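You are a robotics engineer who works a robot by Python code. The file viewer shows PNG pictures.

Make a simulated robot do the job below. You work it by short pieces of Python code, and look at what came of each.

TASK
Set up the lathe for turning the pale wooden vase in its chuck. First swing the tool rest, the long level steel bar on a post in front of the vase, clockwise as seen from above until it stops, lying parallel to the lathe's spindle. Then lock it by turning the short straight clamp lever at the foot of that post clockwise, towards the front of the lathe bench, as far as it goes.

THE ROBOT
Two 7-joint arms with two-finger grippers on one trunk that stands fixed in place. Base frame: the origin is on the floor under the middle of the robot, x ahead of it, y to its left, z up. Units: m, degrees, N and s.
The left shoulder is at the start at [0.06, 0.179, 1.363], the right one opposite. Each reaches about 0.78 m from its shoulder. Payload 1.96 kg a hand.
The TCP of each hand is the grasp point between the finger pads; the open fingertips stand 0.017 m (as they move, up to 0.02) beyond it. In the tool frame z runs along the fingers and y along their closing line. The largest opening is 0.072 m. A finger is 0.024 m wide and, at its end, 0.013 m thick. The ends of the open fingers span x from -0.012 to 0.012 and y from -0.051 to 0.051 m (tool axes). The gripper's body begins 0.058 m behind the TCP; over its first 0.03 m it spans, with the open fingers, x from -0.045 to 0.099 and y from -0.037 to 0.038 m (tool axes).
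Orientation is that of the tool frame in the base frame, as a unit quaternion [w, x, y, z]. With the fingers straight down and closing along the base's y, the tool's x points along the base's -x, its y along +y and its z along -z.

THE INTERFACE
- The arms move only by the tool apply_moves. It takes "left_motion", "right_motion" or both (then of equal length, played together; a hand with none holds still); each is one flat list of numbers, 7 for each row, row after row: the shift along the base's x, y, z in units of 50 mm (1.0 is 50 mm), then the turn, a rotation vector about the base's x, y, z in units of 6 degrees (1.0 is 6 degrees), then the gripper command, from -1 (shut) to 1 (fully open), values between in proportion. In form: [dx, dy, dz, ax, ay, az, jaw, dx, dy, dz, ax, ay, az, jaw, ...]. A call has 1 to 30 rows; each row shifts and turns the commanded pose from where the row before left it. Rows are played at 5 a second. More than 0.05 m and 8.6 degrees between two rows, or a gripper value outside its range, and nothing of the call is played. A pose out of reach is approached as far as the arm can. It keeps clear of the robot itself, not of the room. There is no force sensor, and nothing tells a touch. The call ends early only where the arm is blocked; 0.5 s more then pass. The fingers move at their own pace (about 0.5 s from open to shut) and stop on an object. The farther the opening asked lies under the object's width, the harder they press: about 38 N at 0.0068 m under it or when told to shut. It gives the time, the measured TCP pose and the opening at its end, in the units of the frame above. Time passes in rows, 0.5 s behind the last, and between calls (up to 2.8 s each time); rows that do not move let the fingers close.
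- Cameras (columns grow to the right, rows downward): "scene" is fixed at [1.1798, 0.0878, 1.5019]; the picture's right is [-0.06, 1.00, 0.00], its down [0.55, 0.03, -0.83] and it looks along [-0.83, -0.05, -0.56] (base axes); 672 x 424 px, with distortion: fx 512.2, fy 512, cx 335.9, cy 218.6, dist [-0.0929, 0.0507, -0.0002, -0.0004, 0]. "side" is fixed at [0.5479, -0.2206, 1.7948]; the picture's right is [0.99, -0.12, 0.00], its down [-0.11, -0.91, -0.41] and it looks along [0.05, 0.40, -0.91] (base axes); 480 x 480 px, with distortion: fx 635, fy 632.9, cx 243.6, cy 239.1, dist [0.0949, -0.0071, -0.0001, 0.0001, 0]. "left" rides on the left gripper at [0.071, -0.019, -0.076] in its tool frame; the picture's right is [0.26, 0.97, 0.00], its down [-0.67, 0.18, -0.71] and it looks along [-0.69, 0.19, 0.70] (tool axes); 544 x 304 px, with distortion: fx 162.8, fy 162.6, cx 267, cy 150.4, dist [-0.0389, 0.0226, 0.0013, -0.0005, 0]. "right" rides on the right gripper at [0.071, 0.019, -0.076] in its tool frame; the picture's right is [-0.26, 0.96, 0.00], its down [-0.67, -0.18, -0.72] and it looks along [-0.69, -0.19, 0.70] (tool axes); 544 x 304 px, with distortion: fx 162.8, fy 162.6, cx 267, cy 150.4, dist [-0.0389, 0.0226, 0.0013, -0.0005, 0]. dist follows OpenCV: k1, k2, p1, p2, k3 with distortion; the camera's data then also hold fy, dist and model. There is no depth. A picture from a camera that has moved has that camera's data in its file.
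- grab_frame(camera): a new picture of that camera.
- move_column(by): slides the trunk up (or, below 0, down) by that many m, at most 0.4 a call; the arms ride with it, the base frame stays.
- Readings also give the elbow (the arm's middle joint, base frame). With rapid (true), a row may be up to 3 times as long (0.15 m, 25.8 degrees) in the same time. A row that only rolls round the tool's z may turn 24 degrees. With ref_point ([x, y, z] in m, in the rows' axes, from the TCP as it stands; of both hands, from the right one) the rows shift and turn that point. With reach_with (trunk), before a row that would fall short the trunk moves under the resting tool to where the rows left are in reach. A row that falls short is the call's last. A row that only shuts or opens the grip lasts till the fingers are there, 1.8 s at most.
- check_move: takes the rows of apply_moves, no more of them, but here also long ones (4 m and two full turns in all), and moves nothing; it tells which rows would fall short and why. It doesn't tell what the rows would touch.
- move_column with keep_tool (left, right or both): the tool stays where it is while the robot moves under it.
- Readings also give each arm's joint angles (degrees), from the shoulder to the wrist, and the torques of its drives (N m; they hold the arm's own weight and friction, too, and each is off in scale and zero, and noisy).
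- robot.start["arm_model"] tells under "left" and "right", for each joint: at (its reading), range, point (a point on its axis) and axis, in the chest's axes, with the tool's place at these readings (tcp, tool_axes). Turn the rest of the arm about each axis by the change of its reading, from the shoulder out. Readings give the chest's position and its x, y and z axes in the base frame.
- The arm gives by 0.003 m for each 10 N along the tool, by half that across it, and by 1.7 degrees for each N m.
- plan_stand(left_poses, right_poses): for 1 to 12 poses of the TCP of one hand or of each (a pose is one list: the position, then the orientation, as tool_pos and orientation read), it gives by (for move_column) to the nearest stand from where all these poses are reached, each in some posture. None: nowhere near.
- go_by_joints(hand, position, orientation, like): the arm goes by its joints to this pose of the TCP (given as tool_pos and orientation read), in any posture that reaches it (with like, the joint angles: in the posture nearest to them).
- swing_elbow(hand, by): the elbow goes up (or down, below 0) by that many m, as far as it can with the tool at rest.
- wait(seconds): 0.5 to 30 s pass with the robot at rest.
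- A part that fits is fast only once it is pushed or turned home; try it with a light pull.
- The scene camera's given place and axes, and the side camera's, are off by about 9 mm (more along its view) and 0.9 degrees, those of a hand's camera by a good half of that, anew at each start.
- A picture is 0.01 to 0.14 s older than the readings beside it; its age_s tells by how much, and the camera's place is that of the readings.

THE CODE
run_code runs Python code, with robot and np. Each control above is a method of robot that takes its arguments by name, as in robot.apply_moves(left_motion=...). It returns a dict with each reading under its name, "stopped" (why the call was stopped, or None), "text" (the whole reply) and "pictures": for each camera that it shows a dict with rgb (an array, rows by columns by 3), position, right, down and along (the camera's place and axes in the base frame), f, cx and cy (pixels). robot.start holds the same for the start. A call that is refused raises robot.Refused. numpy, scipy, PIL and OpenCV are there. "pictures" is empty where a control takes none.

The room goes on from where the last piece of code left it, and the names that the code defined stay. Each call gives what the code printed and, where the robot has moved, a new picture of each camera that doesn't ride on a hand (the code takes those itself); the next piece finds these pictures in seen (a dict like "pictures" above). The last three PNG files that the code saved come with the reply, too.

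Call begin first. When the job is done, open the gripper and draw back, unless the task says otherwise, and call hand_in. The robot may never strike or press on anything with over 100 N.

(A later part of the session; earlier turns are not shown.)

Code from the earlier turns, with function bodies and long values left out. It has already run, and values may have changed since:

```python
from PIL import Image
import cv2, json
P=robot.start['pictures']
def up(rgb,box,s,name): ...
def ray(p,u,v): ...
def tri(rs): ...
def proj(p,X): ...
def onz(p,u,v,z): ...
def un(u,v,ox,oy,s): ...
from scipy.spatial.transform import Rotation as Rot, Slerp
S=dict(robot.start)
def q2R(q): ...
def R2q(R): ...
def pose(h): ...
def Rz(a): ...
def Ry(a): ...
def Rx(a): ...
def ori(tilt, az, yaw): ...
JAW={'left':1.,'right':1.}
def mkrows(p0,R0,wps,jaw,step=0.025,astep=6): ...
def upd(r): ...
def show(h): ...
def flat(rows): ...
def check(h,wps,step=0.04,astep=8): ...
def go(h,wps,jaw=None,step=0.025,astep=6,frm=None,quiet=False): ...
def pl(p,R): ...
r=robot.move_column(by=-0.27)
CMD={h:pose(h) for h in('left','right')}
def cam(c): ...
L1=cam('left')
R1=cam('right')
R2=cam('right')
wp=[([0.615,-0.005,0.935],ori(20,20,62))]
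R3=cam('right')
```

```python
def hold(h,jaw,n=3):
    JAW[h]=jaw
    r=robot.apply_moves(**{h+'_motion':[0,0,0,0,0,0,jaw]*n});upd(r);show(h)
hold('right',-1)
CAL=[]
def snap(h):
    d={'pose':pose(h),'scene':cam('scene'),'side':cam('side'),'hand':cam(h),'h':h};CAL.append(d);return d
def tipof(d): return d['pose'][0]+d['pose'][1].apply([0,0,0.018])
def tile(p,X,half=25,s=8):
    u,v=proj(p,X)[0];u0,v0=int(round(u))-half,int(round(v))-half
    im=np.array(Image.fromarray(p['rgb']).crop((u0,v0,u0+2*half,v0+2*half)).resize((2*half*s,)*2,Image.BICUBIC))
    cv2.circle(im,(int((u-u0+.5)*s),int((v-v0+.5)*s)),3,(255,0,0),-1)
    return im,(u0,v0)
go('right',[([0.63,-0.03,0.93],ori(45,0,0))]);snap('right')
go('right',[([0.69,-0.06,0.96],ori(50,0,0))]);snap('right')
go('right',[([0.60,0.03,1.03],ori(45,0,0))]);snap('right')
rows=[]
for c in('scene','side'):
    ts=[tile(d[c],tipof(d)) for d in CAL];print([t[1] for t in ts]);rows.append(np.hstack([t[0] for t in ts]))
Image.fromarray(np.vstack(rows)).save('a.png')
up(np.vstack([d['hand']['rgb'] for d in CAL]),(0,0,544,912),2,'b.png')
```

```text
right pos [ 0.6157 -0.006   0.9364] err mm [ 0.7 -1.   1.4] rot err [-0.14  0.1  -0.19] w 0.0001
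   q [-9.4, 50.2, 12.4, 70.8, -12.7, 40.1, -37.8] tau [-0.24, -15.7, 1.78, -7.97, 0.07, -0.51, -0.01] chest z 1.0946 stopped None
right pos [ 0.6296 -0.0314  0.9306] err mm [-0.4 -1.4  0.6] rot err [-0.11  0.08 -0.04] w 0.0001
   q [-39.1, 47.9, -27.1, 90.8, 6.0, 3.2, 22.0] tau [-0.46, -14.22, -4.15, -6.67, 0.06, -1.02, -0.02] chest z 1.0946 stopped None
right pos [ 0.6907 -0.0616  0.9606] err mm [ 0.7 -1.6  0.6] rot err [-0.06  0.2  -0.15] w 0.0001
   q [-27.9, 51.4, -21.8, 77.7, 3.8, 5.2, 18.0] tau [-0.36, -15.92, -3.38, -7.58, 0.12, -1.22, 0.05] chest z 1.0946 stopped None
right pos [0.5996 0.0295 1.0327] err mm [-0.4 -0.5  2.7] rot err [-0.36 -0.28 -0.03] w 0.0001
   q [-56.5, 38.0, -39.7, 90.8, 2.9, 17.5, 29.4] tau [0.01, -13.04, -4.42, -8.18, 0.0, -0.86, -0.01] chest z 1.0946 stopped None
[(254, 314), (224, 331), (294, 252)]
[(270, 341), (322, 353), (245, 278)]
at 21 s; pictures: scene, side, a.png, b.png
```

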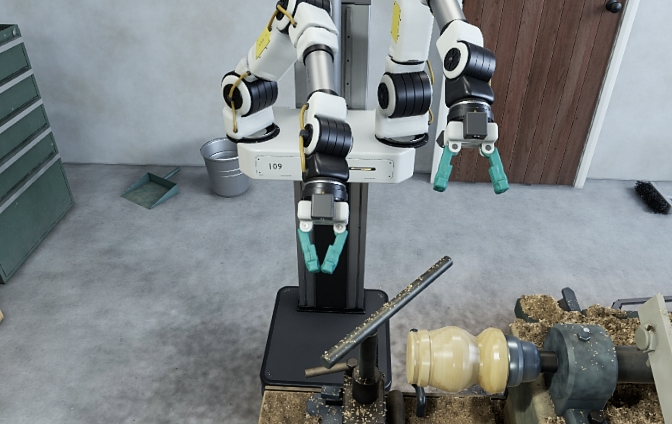

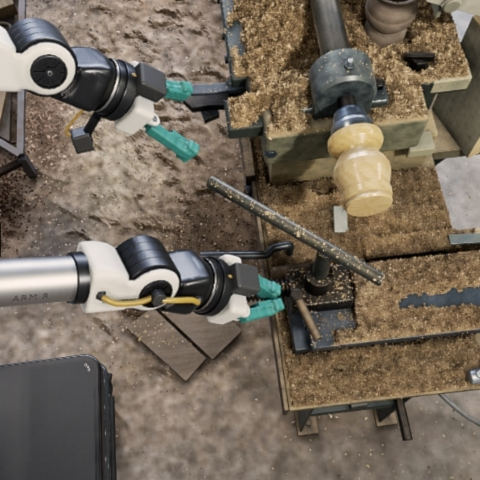

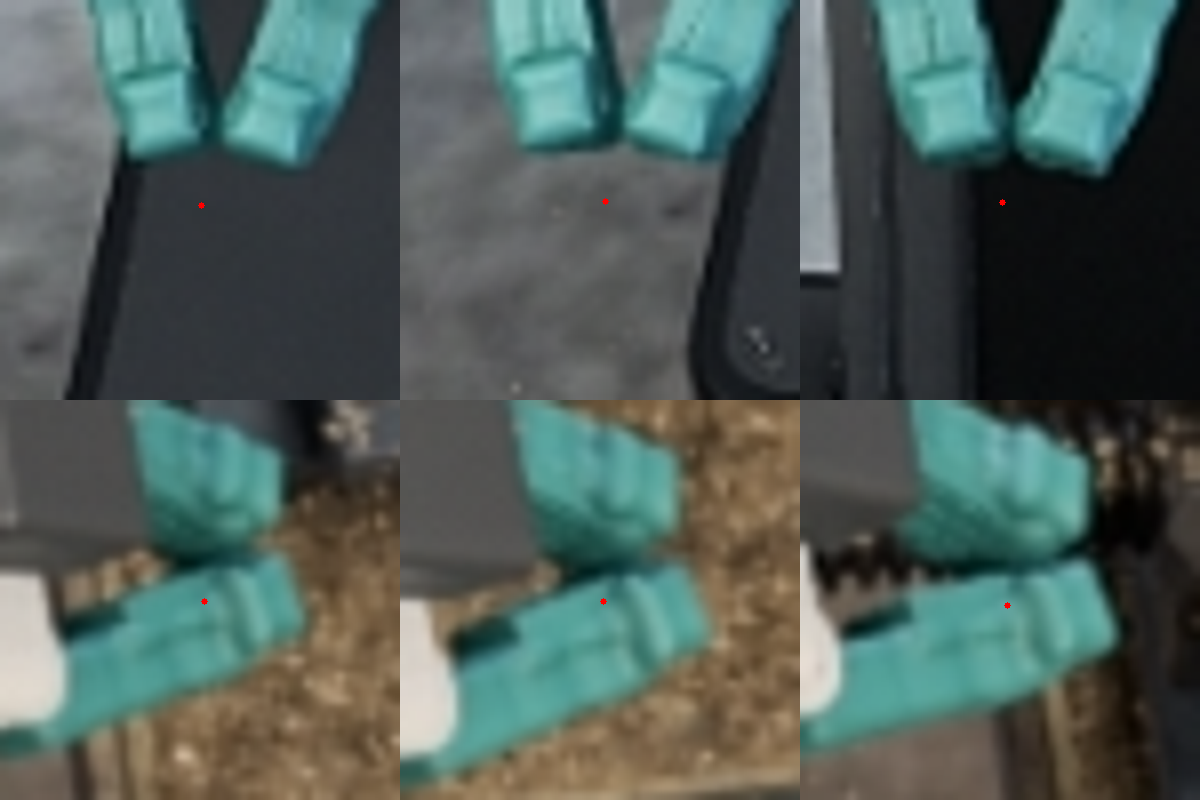

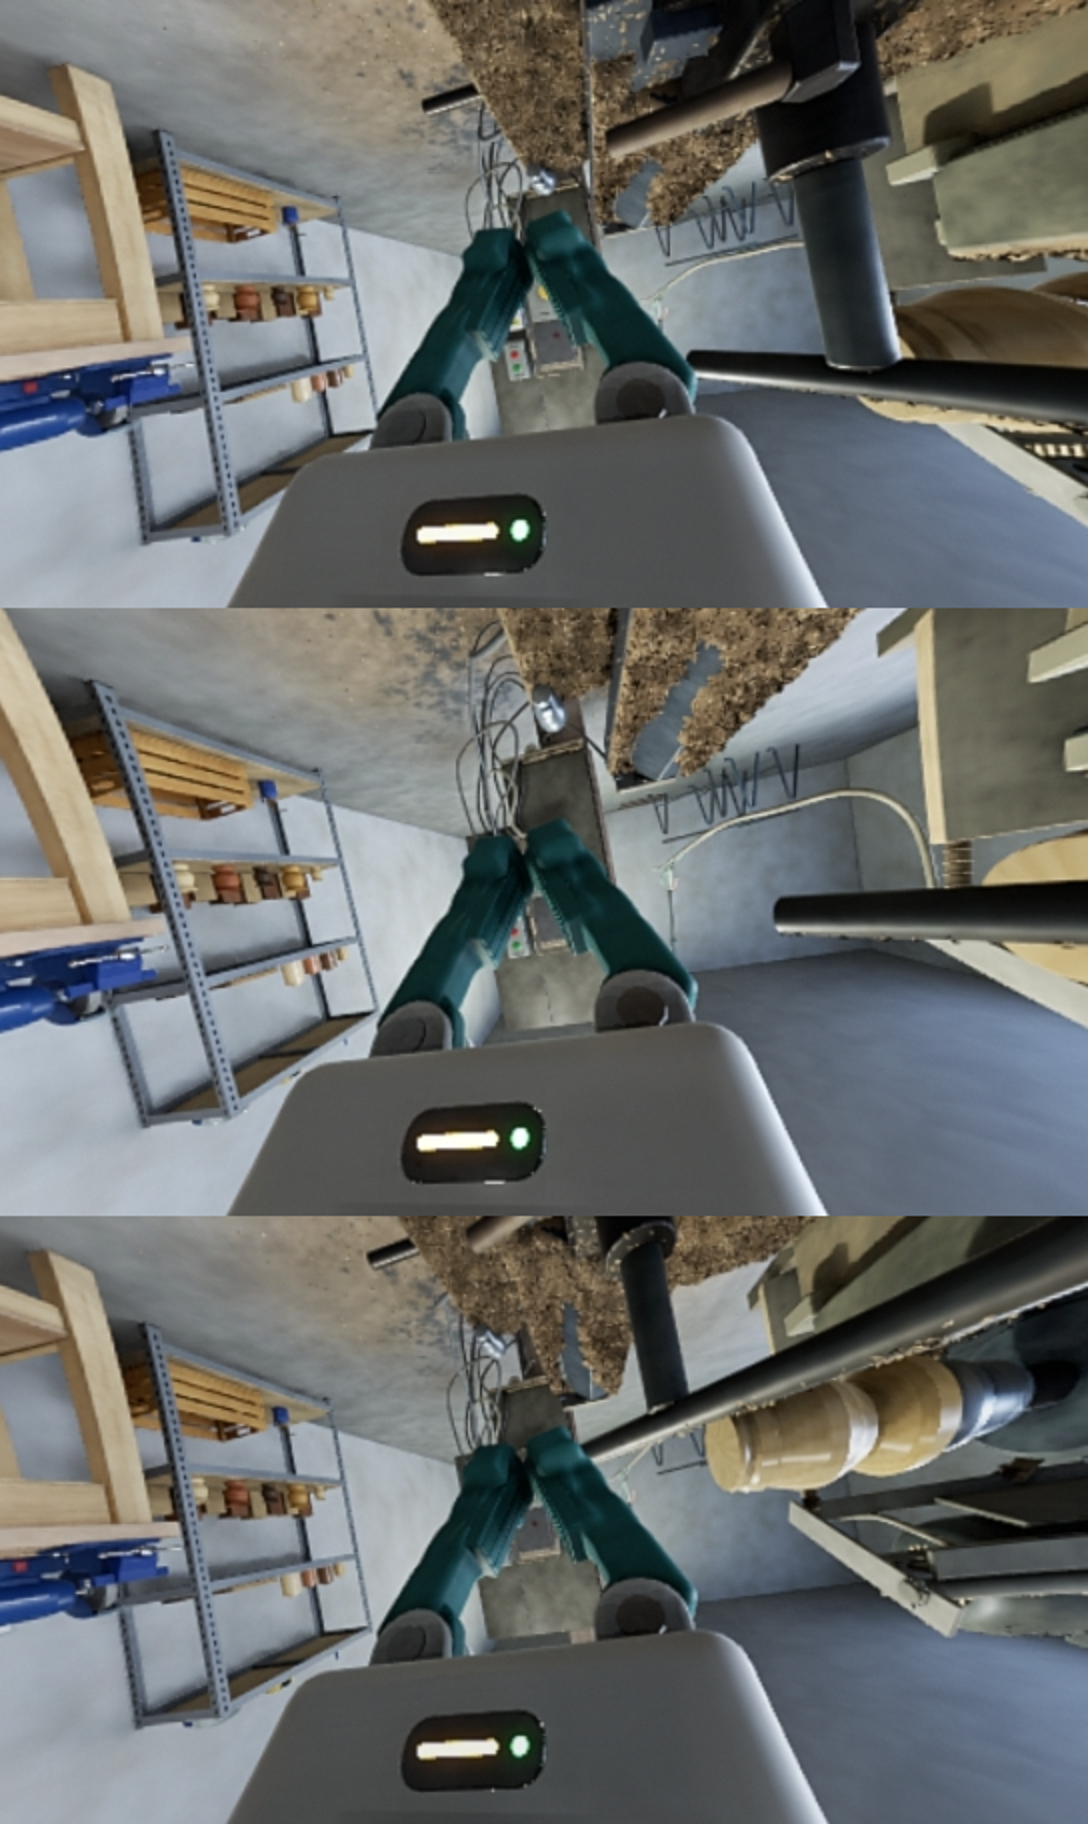

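```python
from scipy.optimize import least_squares
sc,sd=P['scene'],P['side']
A=lambda u,v:('scene',sc,un(u,v,280,230,3))
B=lambda u,v:('side',sd,un(u,v,180,100,4))
H6=lambda p,u,v:('right',p,un(u,v,180,60,6))
H2=lambda p,u,v:('right',p,un(u,v,0,0,2))
H3=lambda p,u,v:('right',p,un(u,v,0,0,3))
C0,C1,C2=[d['hand'] for d in CAL]
obs={'hex':[A(215,395),B(465,772),H6(R2,665,443),H6(R3,690,490),H2(C0,820,80)],
'tip':[A(78,430),B(550,953),H6(R2,447,340),H6(R3,385,327),H2(C0,612,143),H2(C2,472,24)],
'barB':[A(138,397),B(808,718),H6(R2,296,843),H2(C0,692,365),H2(C1,778,307)],
'barA':[A(507,88),B(122,325),H3(R2,1226,652)],
'collar':[A(260,435),B(555,712),H6(R2,615,555),H6(R3,615,632),H2(C0,827,163),H2(C2,641,31)],
'vase':[A(392,380),B(757,425),H2(C2,722,239),H2(R1,903,100)],
'chuck':[A(780,395),B(675,30)]}
tipobs=[]
for d,(u,v),o in zip(CAL,[(212,155),(218,152),(210,163)],[(254,314),(224,331),(294,252)]): tipobs.append(('scene',sc,d['pose'],un(u,v,*o,8)))
for d,(u,v),o in zip(CAL,[(278,143),(280,150),(288,150)],[(270,341),(322,353),(245,278)]): tipobs.append(('side',sd,d['pose'],un(u,v,*o,8)))
def corr(p,c):
    M=np.c_[p['right'],p['down'],p['along']]
    M2=M@Rot.from_rotvec(c[3:]).as_matrix()
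    q=dict(p);q['position']=p['position']+M@c[:3];q['right'],q['down'],q['along']=M2.T;return q
names=list(obs);cn=['scene','side','right']
def res(x,pr=False):
    cs={n:x[6*i:6*i+6] for i,n in enumerate(cn)};tp=x[18:21];out=[]
    for j,k in enumerate(names):
        X=x[21+3*j:24+3*j]
        e=[proj(corr(p,cs[c]),X)[0]-uv for c,p,uv in obs[k]]
        if pr: print(k,X,np.round(np.array(e),1).tolist())
        out+=list(np.ravel(e)/0.8)
    for c,p,(t,R),uv in tipobs:
        e=proj(corr(p,cs[c]),t+R.apply(tp))[0]-uv;out+=list(e/1.0)
        if pr: print(c,e)
    e=proj(corr(C0,cs['right']),CAL[0]['pose'][0]+CAL[0]['pose'][1].apply([0.005,0,0.017]))[0]-un(522,226,0,0,2);out+=list(e/3)
    if pr: print('handtip',e,tp,cs)
    for n,s in zip(cn,[1,1,.55]): out+=list(cs[n][:3]/(0.006*s))+list(cs[n][3:]/np.radians(0.6*s))
    out+=list((tp-[-0.005,0,0.017])/[0.003,0.0005,0.002])
    return np.array(out)
x0=np.r_[np.zeros(18),-0.005,0,0.017,np.ravel([tri([ray(p,*uv) for c,p,uv in obs[k]])[0] for k in names])]
sol=least_squares(res,x0,loss='soft_l1');_=res(sol.x,True)
CS={n:sol.x[6*i:6*i+6] for i,n in enumerate(cn)}
W={k:sol.x[21+3*j:24+3*j] for j,k in enumerate(names)}
SC,SD=corr(sc,CS['scene']),corr(sd,CS['side'])
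```

```text
hex [0.6542 0.079  0.879 ] [[0.5, 0.2], [-0.1, 1.2], [0.3, 0.2], [-0.1, -0.1], [0.1, 0.1]]
tip [0.6763 0.0099 0.8728] [[0.2, -0.1], [0.1, -0.6], [0.5, -0.4], [-1.0, -0.2], [-0.2, 0.5], [0.3, -0.7]]
barB [0.7574 0.0456 0.9965] [[-1.0, 0.5], [0.6, 1.3], [0.9, -0.0], [0.2, -0.8], [0.8, 1.5]]
barA [0.5409 0.2238 0.9998] [[-0.3, 0.4], [-1.7, -0.3], [-0.5, 0.2]]
collar [0.6911 0.1014 0.8968] [[0.1, -0.6], [0.2, -4.3], [0.8, 1.0], [-0.2, -0.1], [-0.2, -2.4], [-1.1, 0.5]]
vase [0.7568 0.1498 1.016 ] [[-0.8, -0.1], [0.0, -0.9], [0.2, -1.1], [-0.1, 0.4]]
chuck [0.757  0.3093 1.0184] [[0.6, -0.3], [0.2, 1.0]]
scene [0.0096 0.8677]
scene [-0.2247 -0.0383]
scene [ 1.6164 -0.3817]
side [0.2357 0.6434]
side [-0.2891 -0.3662]
side [-0.2309  0.0958]
handtip [-0.2879  8.0243] [-0.007  -0.0001  0.0169] {'scene': array([-0.0064, -0.0002, -0.0019, -0.0077,  0.0015, -0.0126]), 'side': array([-0.0028,  0.0022, -0.0072, -0.0044, -0.0072, -0.0003]), 'right': array([ 0.0025,  0.0028, -0.0004, -0.0017,  0.0039, -0.0015])}
at 21 s; pictures: none, as the robot has not moved
```

```python
go('right',[([0.52,-0.17,1.05],ori(40,0,0))])
POST=np.array([0.690,0.101,0.998])
def barpose(a,rad=0.15,gap=0.0,t=22,dz=0):
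    u=np.array([np.cos(np.radians(a)),np.sin(np.radians(a)),0]);n=np.array([u[1],-u[0],0])
    R=ori(t,a-90,a-90)
    return POST+rad*u-R.apply([-0.021,0,-0.003])-gap*n+[0,0,dz],R
hold('left',-1)
wp=[barpose(140.5,gap=0.02,dz=0.08),barpose(140.5,gap=0.02)]
check('left',wp+[barpose(a) for a in(140,130,120,110,100,90,86)])
print(wp[1][0],barpose(90)[0])
```

```text
right pos [ 0.5149 -0.1695  1.0487] err mm [-5.1  0.5 -1.3] rot err [-0.11  0.01 -0.04] w 0.0001
   q [-24.5, 7.2, -24.1, 121.2, 9.1, 12.3, -6.7] tau [-0.39, -8.42, -0.66, -8.32, 0.07, -0.9, 0.04] chest z 1.0945 stopped None
left pos [0.5168 0.2452 1.1309] err mm [-1.8 -1.   0.5] rot err [ 0.11 -0.26  0.04] w 0.0002
   q [20.4, -1.0, 8.5, 116.0, 23.5, 22.1, -30.1] tau [-0.12, -8.25, -0.02, -6.43, 0.15, -0.64, 0.04] chest z 1.0946 stopped None
every row is in reach
[0.5499 0.1668 0.9874] [0.6717 0.251  0.9874]
at 25 s; pictures: scene, side
```

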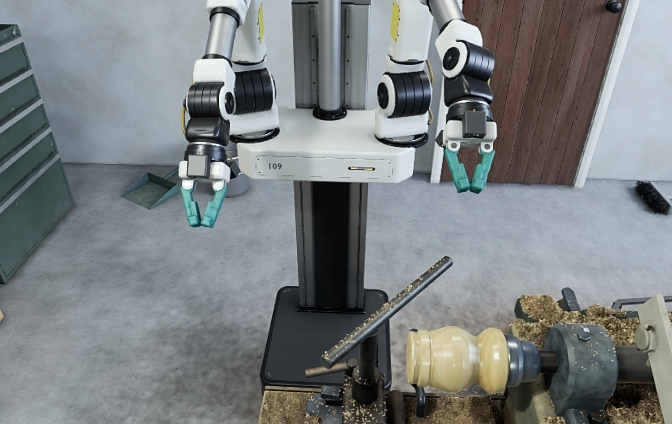

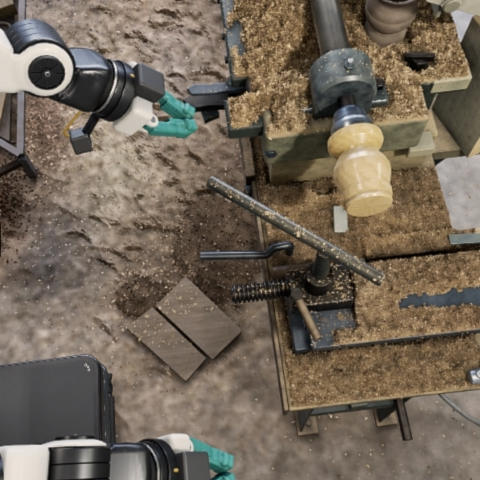

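```python
go('left',wp[:1]);go('left',wp[1:],step=0.015)
Lc=cam('left');up(Lc['rgb'],(0,0,544,304),2,'a.png')
def barline(a,L=(-0.087,0.193),z=0.998):
    u=np.array([np.cos(np.radians(a)),np.sin(np.radians(a)),0]);return np.array([POST+t*u for t in np.linspace(*L,8)])
def overlay(p,pc,lines,box,s):
    im=np.array(Image.fromarray(p['rgb']).crop(box).resize(((box[2]-box[0])*s,(box[3]-box[1])*s),Image.BICUBIC))
    for ln,col in lines:
        uv=(proj(pc,ln)-box[:2]+.5)*s
        cv2.polylines(im,[np.round(uv).astype(np.int32)],False,col,1)
    return im
def look(lines,name='b.png',b1=(250,230,550,424),b2=(180,130,420,370)):
    a=overlay(cam('scene'),SC,lines,b1,4);b=overlay(cam('side'),SD,lines,b2,4)
    h=max(a.shape[0],b.shape[0]);pad=lambda x:np.pad(x,((0,h-x.shape[0]),(0,0),(0,0)))
    Image.fromarray(np.hstack([pad(a),pad(b)])).save(name)
look([(barline(140.5),(255,0,0)),(barline(90),(0,255,0))])
```

```text
left pos [0.5459 0.1671 1.0662] err mm [-4.   0.3 -1.2] rot err [ 0.02 -0.54 -0.37] w 0.0002
   q [-35.6, 27.3, -35.6, 88.6, -2.9, 55.2, 56.6] tau [0.52, -11.23, -1.74, -6.0, -0.33, -0.27, 0.01] chest z 1.0929 stopped None
left pos [0.546  0.1667 1.0662] err mm [-3.9 -0.1 78.8] rot err [-0.07 -0.55 -0.54] w 0.0002
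   q [-35.6, 27.3, -35.5, 88.6, -3.0, 55.1, 56.6] tau [0.46, -11.93, -2.23, -5.87, -0.33, -0.27, 0.03] chest z 1.0929 stopped None
at 28 s; pictures: scene, side, a.png
```

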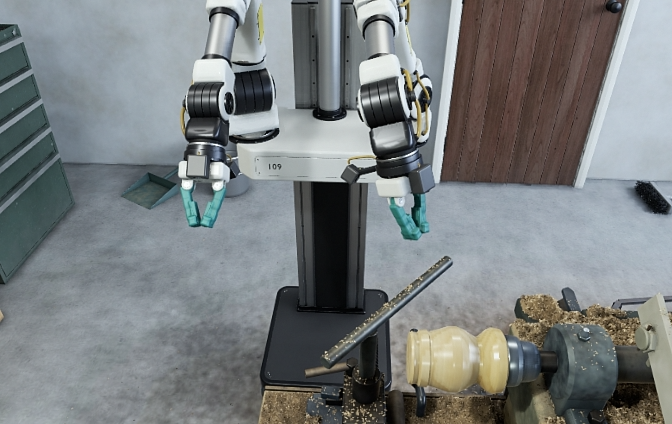

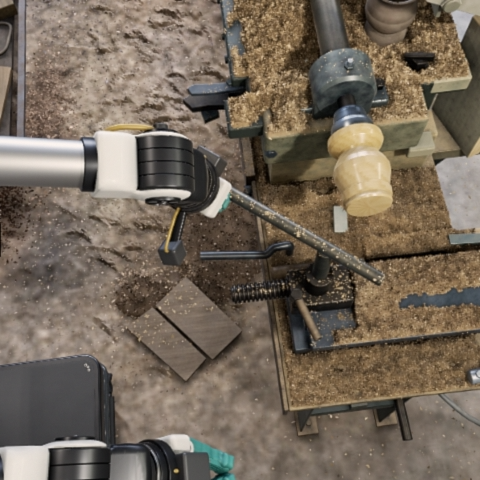

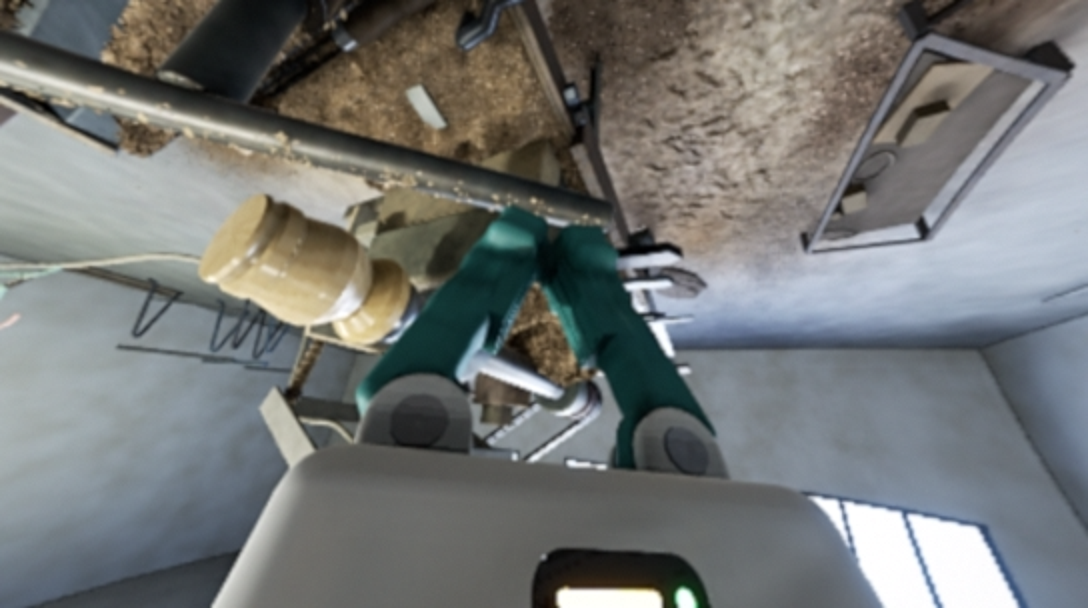

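```python
import os
print(os.listdir('.'))
def go(h,wps,jaw=None,step=0.025,astep=6,frm=None,quiet=False):
    if jaw is not None: JAW[h]=jaw
    rows=mkrows(*(frm or CMD[h]),wps,JAW[h],step,astep)
    for i in range(0,len(rows),30):
        r=robot.apply_moves(**{h+'_motion':flat(rows[i:i+30])}); upd(r)
        extra=[l for l in r['text'].split('\n') if not l.startswith(('time','left_','right_','trunk travel','chest'))]
        if extra: print('EXTRA',extra)
        if r['stopped']: print(r['text']); CMD[h]=pose(h); return False
    CMD[h]=(np.array(wps[-1][0],float),wps[-1][1])
    if not quiet: show(h)
    if np.linalg.norm(pose(h)[0]-CMD[h][0])>0.01: print('FAR OFF',r['text']);CMD[h]=pose(h);return False
    return True
def barpose(a,rad=0.15,gap=0.0,t=28,dz=0):
    u=np.array([np.cos(np.radians(a)),np.sin(np.radians(a)),0]);n=np.array([u[1],-u[0],0])
    R=ori(t,(a-90)*0.4,a-90)
    return POST+rad*u-R.apply([-0.021,0,-0.003])-gap*n+[0,0,dz],R
wp=[barpose(140.5,gap=0.02,dz=0.08),barpose(140.5,gap=0.02)]
check('left',wp+[barpose(a) for a in(140,130,120,110,100,90,86)])
ok=go('left',wp[:1],frm=pose('left'))
```

```text
['now.json', '.link', '.new', 'a.png', '.mark', 'c.png', '.shown', 'printed.txt', 'pics', 'b.png']
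every row is in reach
EXTRA ["left joints allow a turn about the tool's z of: [250.0, -150.0]"]
left pos [0.5522 0.1674 1.068 ] err mm [0.7 1.4 1.2] rot err [ 0.34 -0.24  0.26] w 0.0002
   q [-35.6, 20.1, -35.0, 99.3, -0.8, 38.2, 56.2] tau [0.18, -10.62, -1.89, -5.79, -0.11, -0.56, 0.03] chest z 1.0929 stopped None
at 29 s; pictures: scene, side
```

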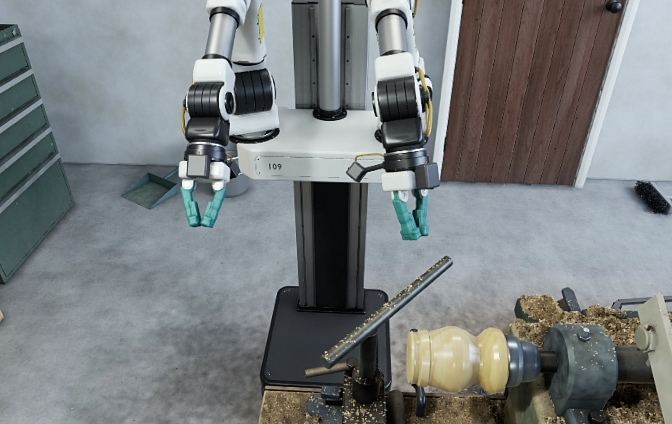

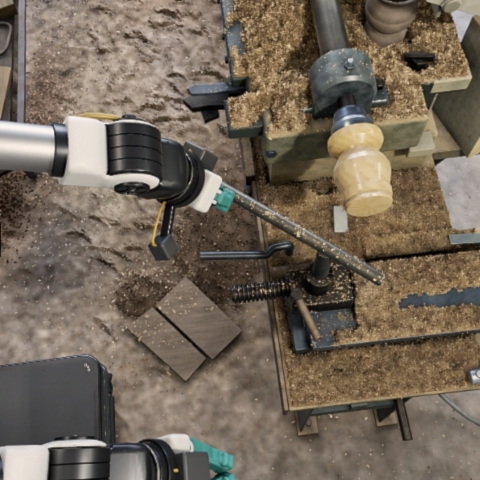

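```python
ok=go('left',wp[1:],step=0.015)
Lc=cam('left');up(Lc['rgb'],(0,0,544,304),2,'a.png')
def look(lines,name='b.png',b1=(280,230,520,424),b2=(180,130,420,370)):
    a=overlay(cam('scene'),SC,lines,b1,3);b=overlay(cam('side'),SD,lines,b2,3)
    h=max(a.shape[0],b.shape[0]);pad=lambda x:np.pad(x,((0,h-x.shape[0]),(0,0),(0,0)))
    Image.fromarray(np.hstack([pad(a),pad(b)])).save(name)
look([(barline(140.5),(255,0,0)),(barline(90),(0,255,0))])
```

```text
EXTRA ["left joints allow a turn about the tool's z of: [270.0, -160.0]"]
left pos [0.5528 0.1683 0.9866] err mm [ 1.3  2.3 -0.2] rot err [ 0.34 -0.24  0.26] w 0.0002
   q [-32.5, 28.0, -31.6, 104.6, 3.2, 25.5, 55.4] tau [0.14, -11.86, -2.04, -5.25, -0.09, -0.55, 0.01] chest z 1.0929 stopped None
at 31 s; pictures: scene, side, a.png, b.png
```

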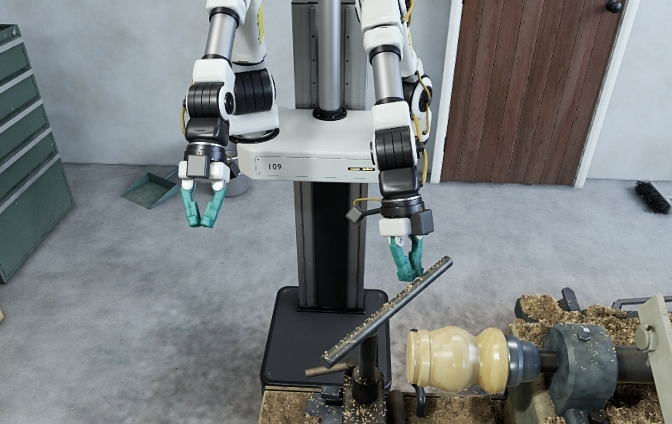

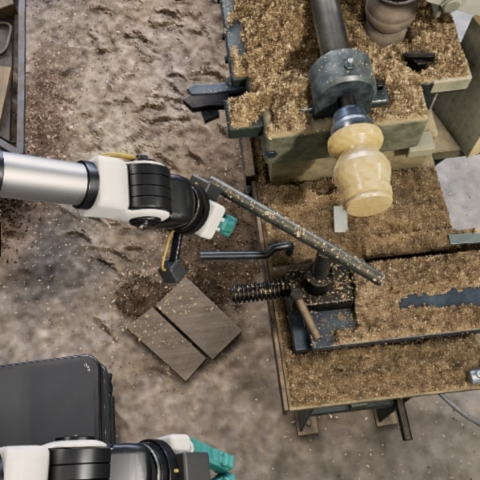

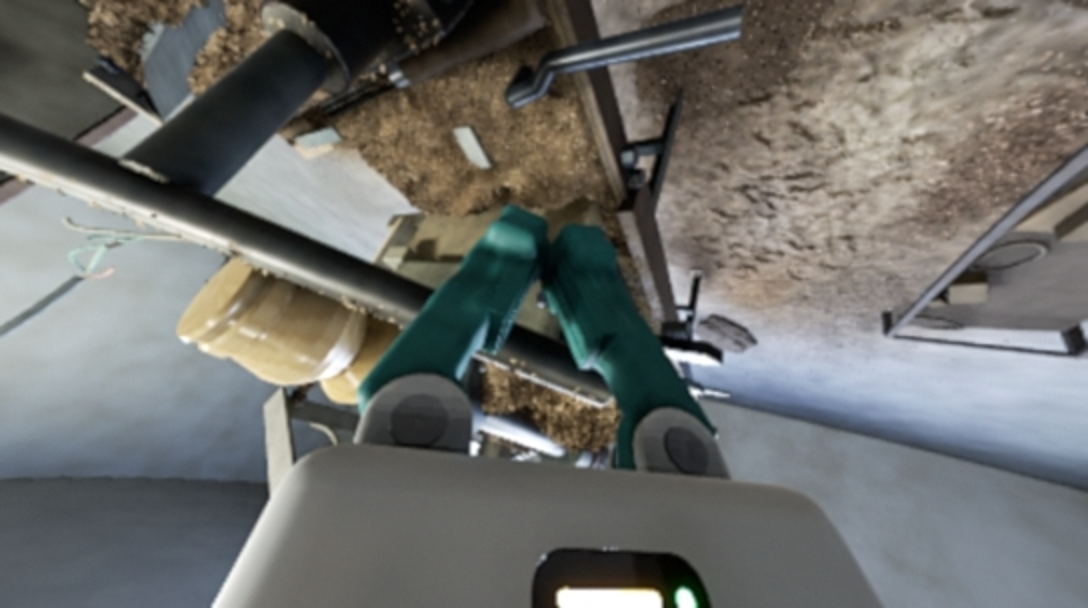

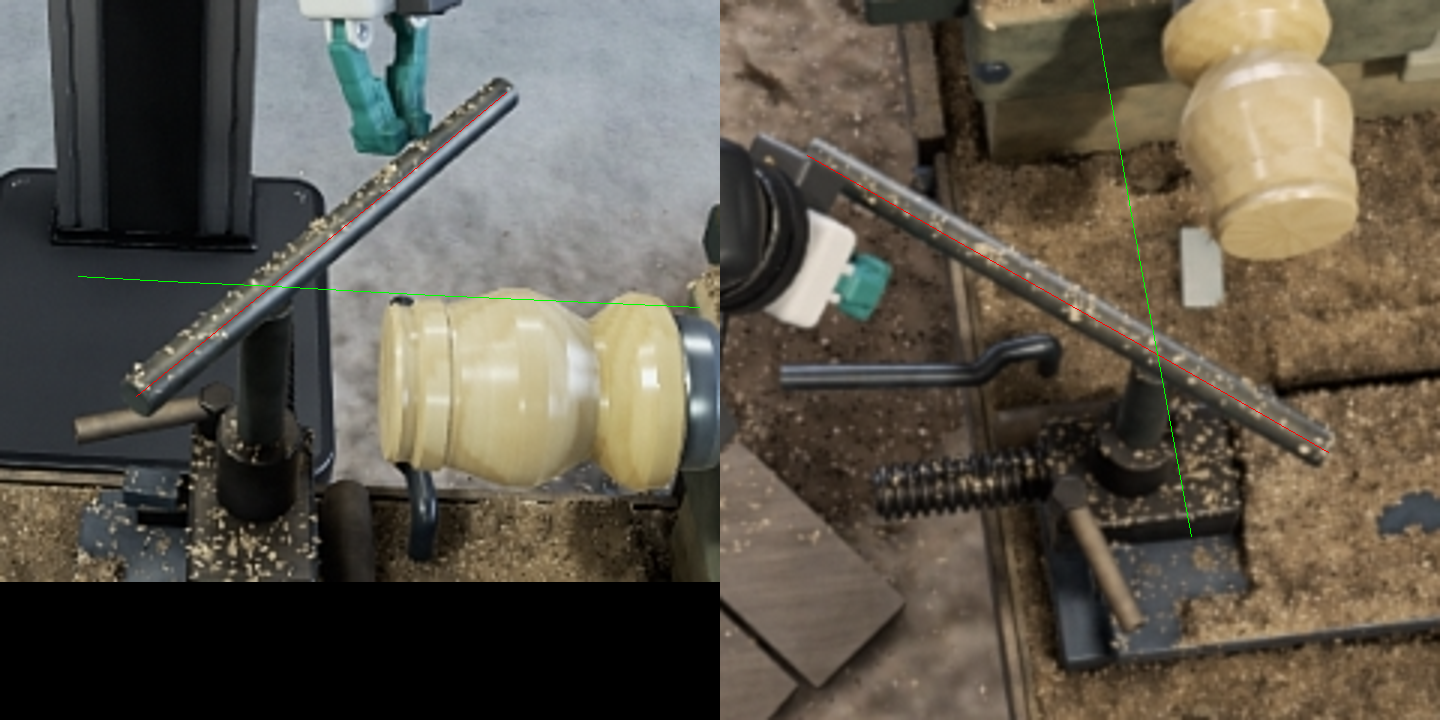

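```python
ok=go('left',[barpose(140.5)],step=0.005)
if ok: ok=go('left',[barpose(a) for a in np.arange(139,129.9,-1.5)],step=0.006)
Lc=cam('left');up(Lc['rgb'],(0,0,544,304),2,'a.png')
look([(barline(130),(255,0,0)),(barline(90),(0,255,0))])
```

```text
EXTRA ["left joints allow a turn about the tool's z of: [270.0, -160.0]"]
left pos [0.5639 0.1825 0.9862] err mm [-0.3  1.1 -0.6] rot err [ 0.19 -0.15  0.18] w 0.0002
   q [-27.8, 29.7, -29.4, 101.5, 5.0, 26.2, 51.7] tau [0.13, -12.21, -2.11, -5.24, -0.08, -0.57, 0.0] chest z 1.0929 stopped None
EXTRA ["left joints allow a turn about the tool's z of: [250.0, -170.0]"]
left pos [0.5817 0.2037 0.9861] err mm [ 0.7  0.3 -0.2] rot err [ 0.16 -0.29  0.22] w 0.0002
   q [-17.3, 30.9, -21.7, 97.5, 6.6, 26.0, 36.0] tau [1.28, -13.64, -2.34, -5.79, -0.02, -0.75, 0.0] chest z 1.0929 stopped None
at 34 s; pictures: scene, side, a.png, b.png
```

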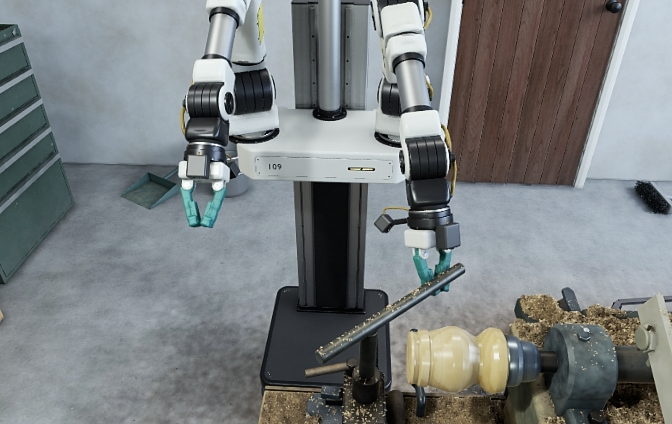

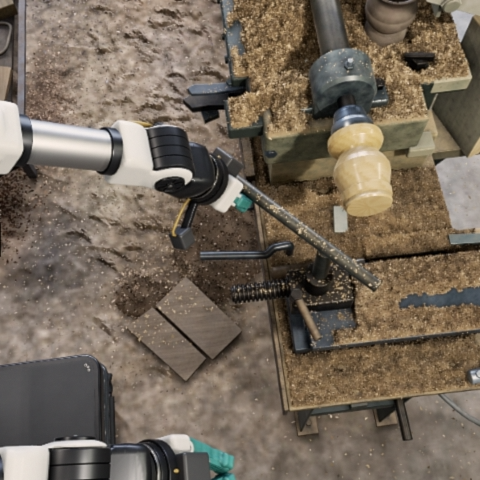

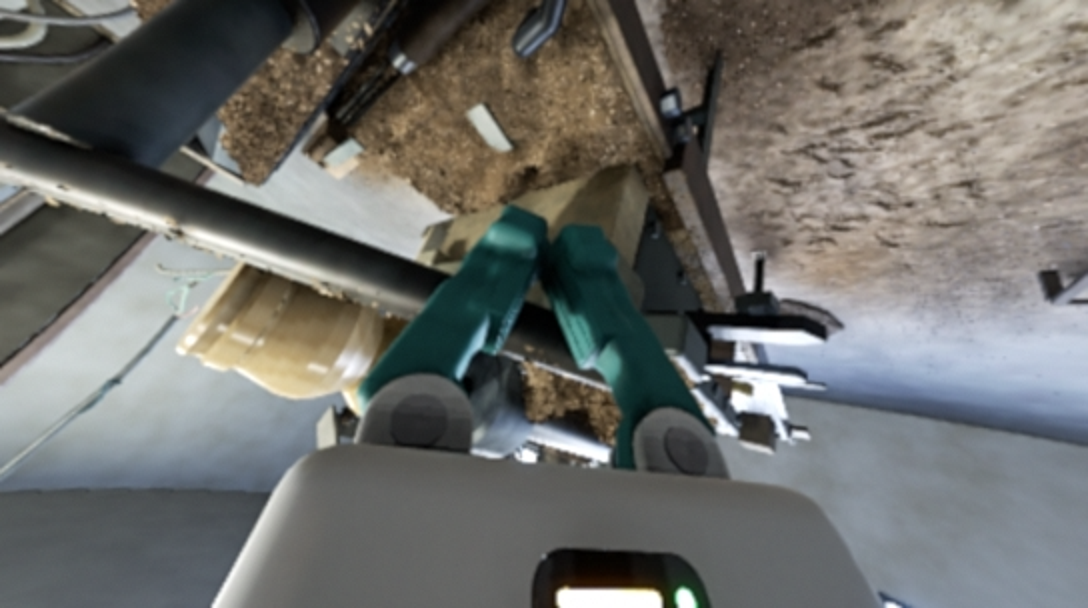

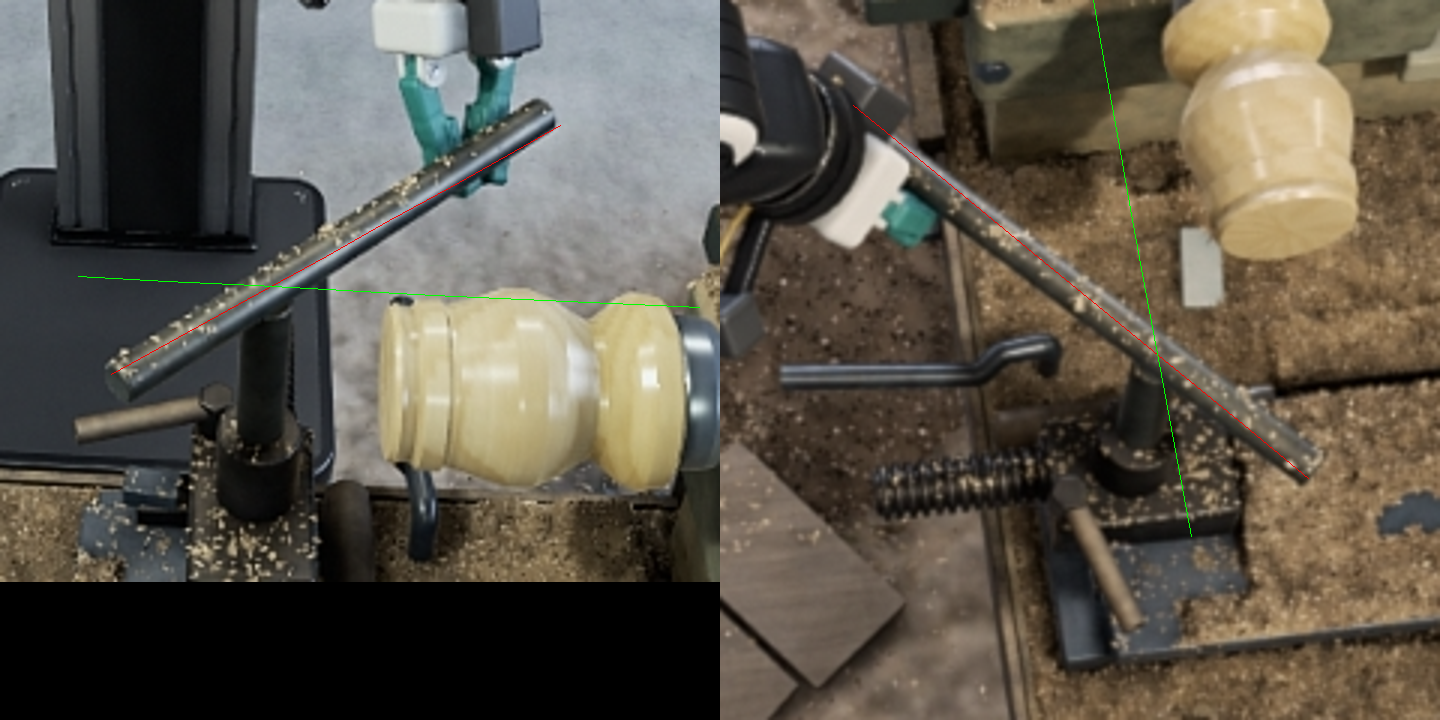

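```python
ok=go('left',[barpose(a) for a in np.arange(128,109.9,-2)],step=0.008)
if ok: ok=go('left',[barpose(a) for a in np.arange(108.5,94.9,-1.5)],step=0.008)
Lc=cam('left');up(Lc['rgb'],(0,0,544,304),2,'a.png')
look([(barline(95),(255,0,0)),(barline(90),(0,255,0))])
```

```text
EXTRA ["left joints allow a turn about the tool's z of: [220.0, -190.0]"]
left pos [0.6242 0.2362 0.9848] err mm [ 1.5  0.9 -0.9] rot err [ 0.08 -0.12  0.44] w 0.0002
   q [-1.6, 37.6, -9.6, 84.4, 7.9, 30.4, 10.0] tau [0.57, -15.56, -0.93, -6.08, 0.03, -0.78, -0.02] chest z 1.0929 stopped None
EXTRA ["left joints allow a turn about the tool's z of: [190.0, -200.0]"]
left pos [0.6592 0.25   0.9851] err mm [-0.7  1.3 -0.4] rot err [-0.06 -0.13  0.3 ] w 0.0002
   q [6.0, 45.5, -2.6, 70.3, 7.3, 36.3, -6.8] tau [-0.66, -16.39, -0.23, -7.05, 0.07, -0.93, 0.01] chest z 1.0929 stopped None
at 39 s; pictures: scene, side, a.png, b.png
```

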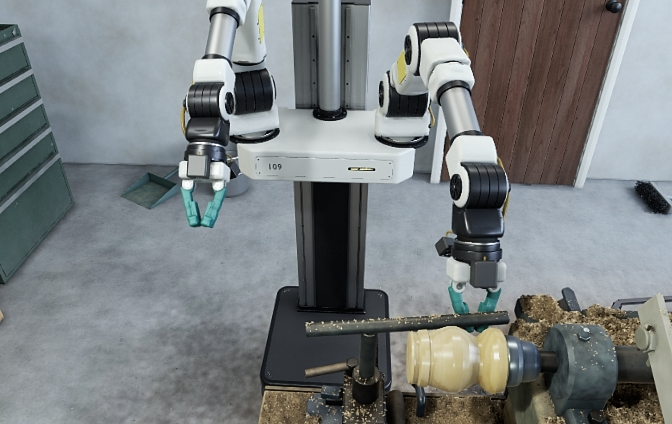

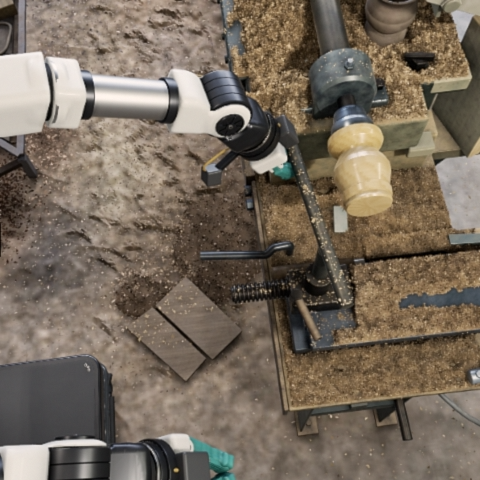

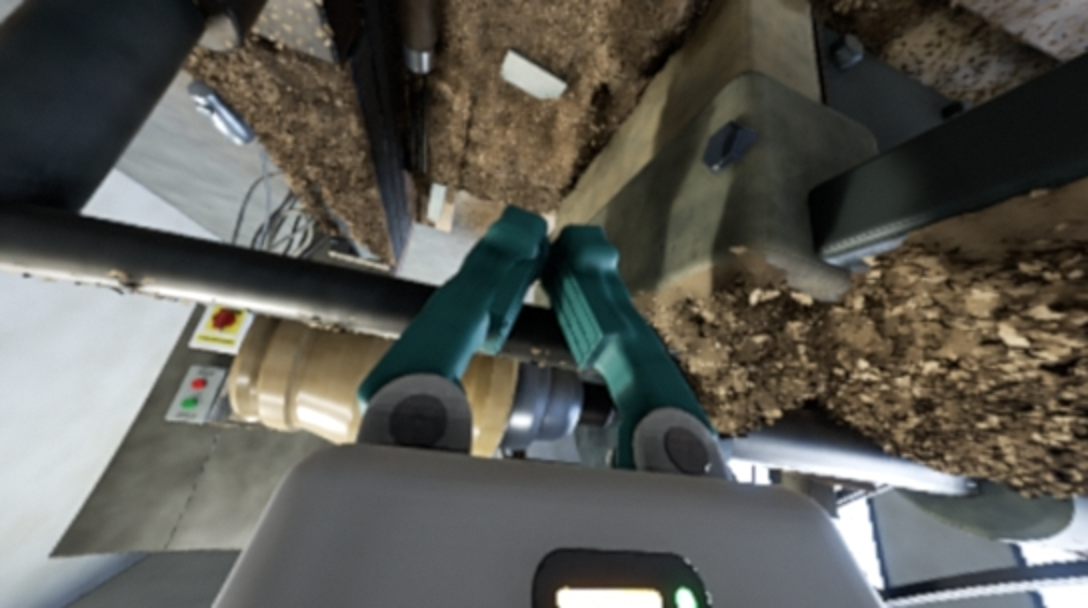

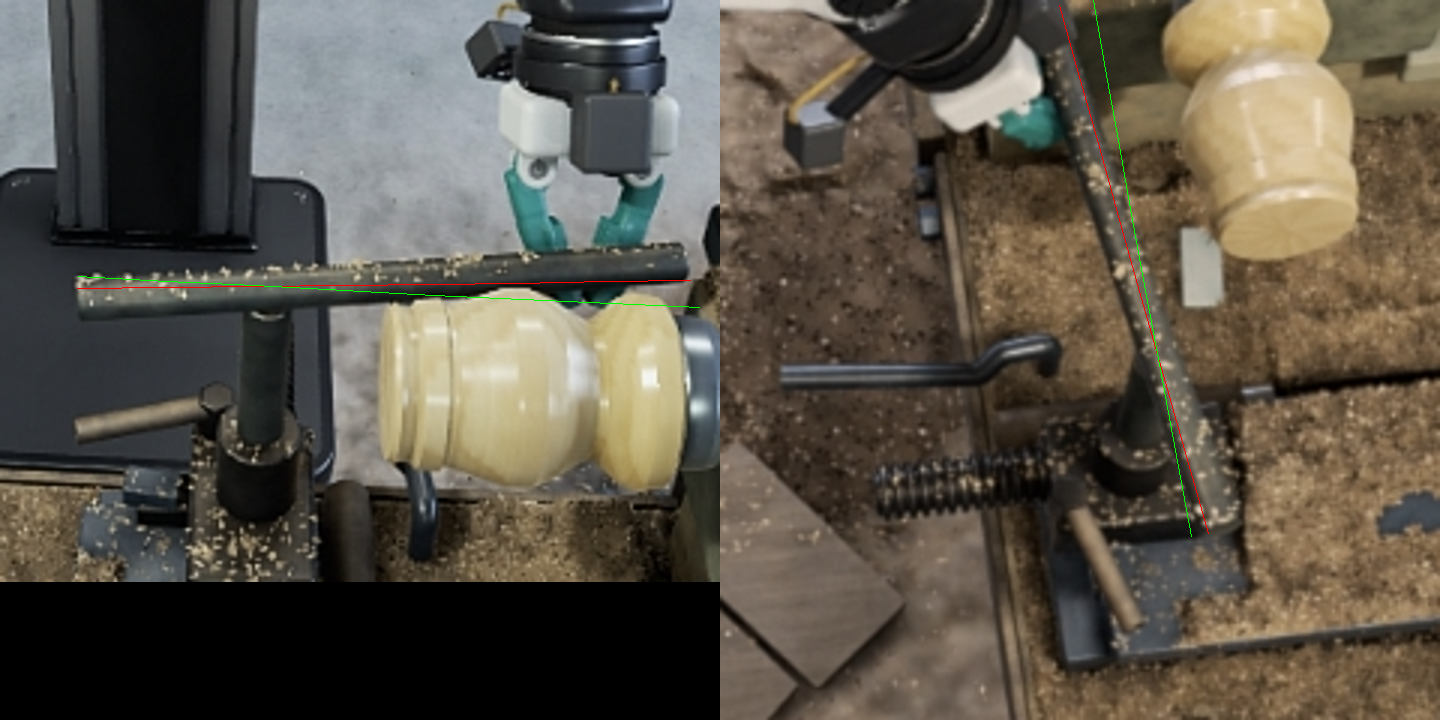

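```python
import io,contextlib
def gray(p): return cv2.cvtColor(p['rgb'],cv2.COLOR_RGB2GRAY).astype(np.float32)
def track(g0,g1,box,m=12):
    x0,y0,x1,y1=box
    r=cv2.matchTemplate(g1[y0-m:y1+m,x0-m:x1+m],g0[y0:y1,x0:x1],cv2.TM_CCOEFF_NORMED)
    _,mx,_,(i,j)=cv2.minMaxLoc(r)
    def sp(a,b,c): return 0.5*(a-c)/(a-2*b+c)
    di=sp(*r[j,i-1:i+2]) if 0<i<2*m else 0; dj=sp(*r[j-1:j+2,i]) if 0<j<2*m else 0
    return round(float(i+di-m),2),round(float(j+dj-m),2),round(mx,2)
def qgo(*a,**k):
    b=io.StringIO()
    with contextlib.redirect_stdout(b): ok=go(*a,**k)
    if not ok: print(b.getvalue())
    return ok
g0=gray(cam('scene'));BOX=(302,318,330,339)
t0=S['left_joint torques'][5]
for a in np.arange(94,83.9,-1):
    ok=qgo('left',[barpose(a)])
    p,R=pose('left');tr=track(g0,gray(cam('scene')),BOX)
    print(a,tr,np.round((p-CMD['left'][0])*1000,1),np.round((R*CMD['left'][1].inv()).as_rotvec(degrees=True),2),S['left_joint torques'])
    if not ok or abs(S['left_joint torques'][5]-t0)>1.0: break
look([(barline(90),(0,255,0))])
```

```text
94.0 (-0.05, -0.55, 0.94) [-0.2  1.8 -2.1] [0.24 0.01 0.31] [-0.04, -16.48, -0.35, -6.02, 0.08, -0.6, 0.09]
93.0 (-0.03, -1.15, 0.97) [-0.9  0.9 -1.3] [-0.12 -0.37  0.16] [0.56, -17.25, -0.12, -7.01, 0.08, -0.86, -0.07]
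92.0 (-0.04, -2.06, 0.96) [ 1.4  0.8 -2. ] [ 0.04 -0.37  0.26] [-0.44, -16.7, 0.05, -6.8, 0.06, -0.9, 0.0]
91.0 (0.02, -2.77, 0.93) [ 0.9  1.  -0.4] [-0.27 -0.24  0.35] [0.79, -17.25, 0.15, -7.5, 0.08, -0.9, -0.07]
90.0 (0.1, -3.14, 0.92) [-0.1  1.1 -0.6] [-0.19 -0.24  0.31] [0.46, -16.6, 0.42, -6.73, 0.07, -0.76, -0.02]
89.0 (0.15, -4.0, 0.91) [-0.4  0.4 -0.1] [ 0.13 -0.35  0.21] [-1.02, -16.85, 0.42, -7.04, 0.2, -0.86, 0.0]
88.0 (0.18, -4.77, 0.89) [ 0.8  1.  -0.8] [-0.26 -0.01  0.16] [0.27, -16.65, -0.09, -6.44, 0.1, -0.76, 0.01]
87.0 (0.2, -5.31, 0.83) [-0.2  0.9 -0.9] [-0.11 -0.37  0.26] [0.56, -18.39, 0.28, -7.24, 0.19, -0.87, 0.04]
86.0 (0.18, -5.39, 0.84) [-2.9  1.  -0.6] [-0.08 -0.11  0.44] [-0.23, -19.66, 0.04, -9.6, 0.04, -2.47, -0.06]
at 44 s; pictures: scene, side, b.png
```

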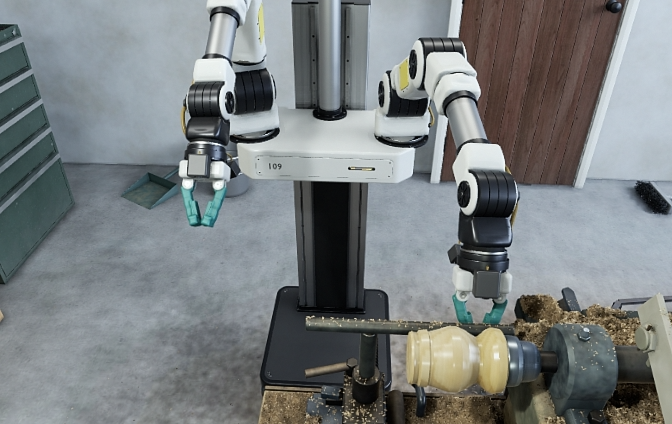

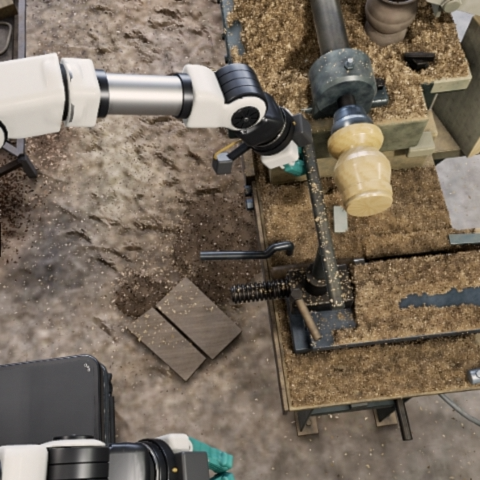

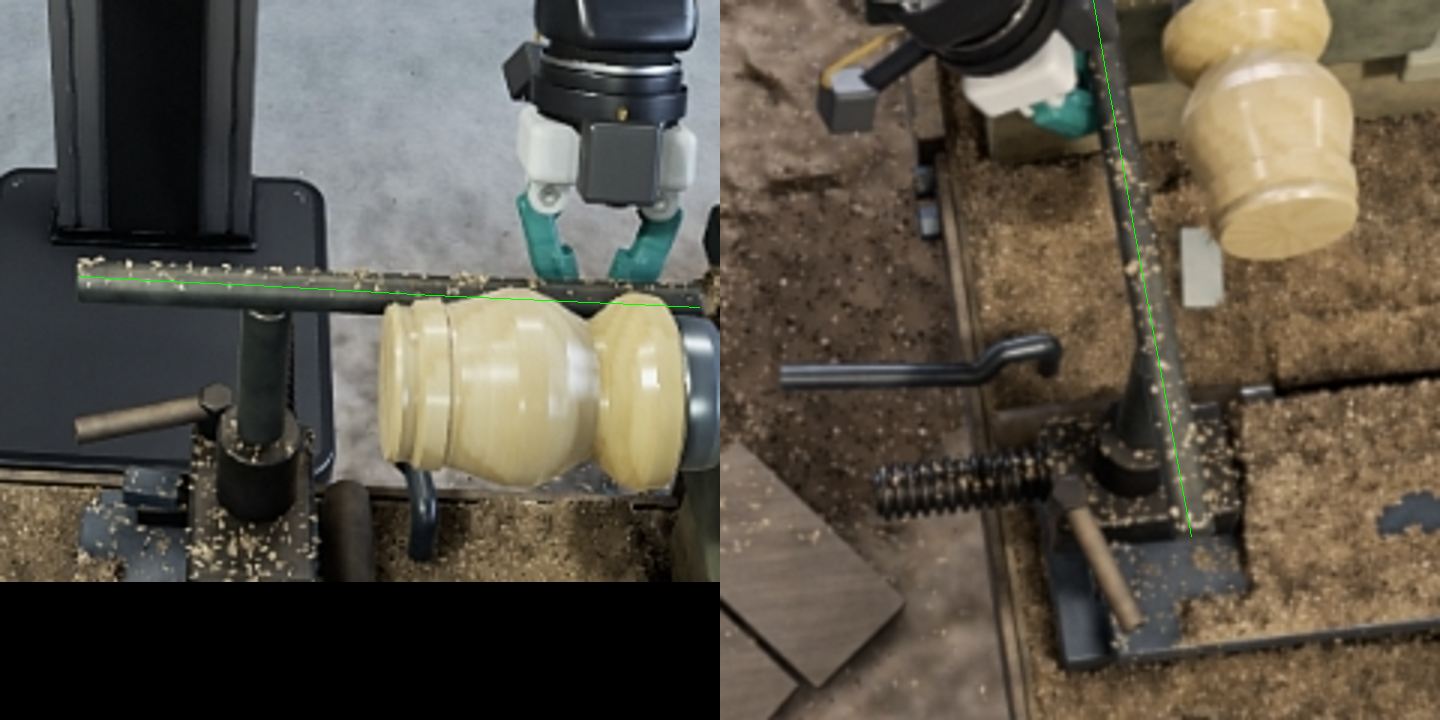

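```python
gstop=gray(cam('scene'));gstop_side=gray(cam('side'))
p,R=CMD['left']
ok=qgo('left',[(p+[-0.02,0,0],R)],step=0.005)
ok=ok and qgo('left',[(p+[-0.06,0,0.05],R),([0.52,0.27,1.12],ori(40,0,0))])
show('left')
BOX2=(302,312,330,334)
print(track(gstop,gray(cam('scene')),BOX2))
look([(barline(90),(0,255,0))],b1=(280,230,560,424),b2=(200,90,420,370))
```

```text
left pos [0.5196 0.2691 1.1201] err mm [-0.4 -0.9  0.1] rot err [-0.08 -0.13  0.22] w 0.0002
   q [19.7, 3.1, 4.8, 111.0, 20.2, 28.1, -29.4] tau [-0.23, -8.69, -0.1, -6.66, 0.13, -0.58, 0.04] chest z 1.0929 stopped None
(0.0, -0.02, 1.0)
at 47 s; pictures: scene, side, b.png
```

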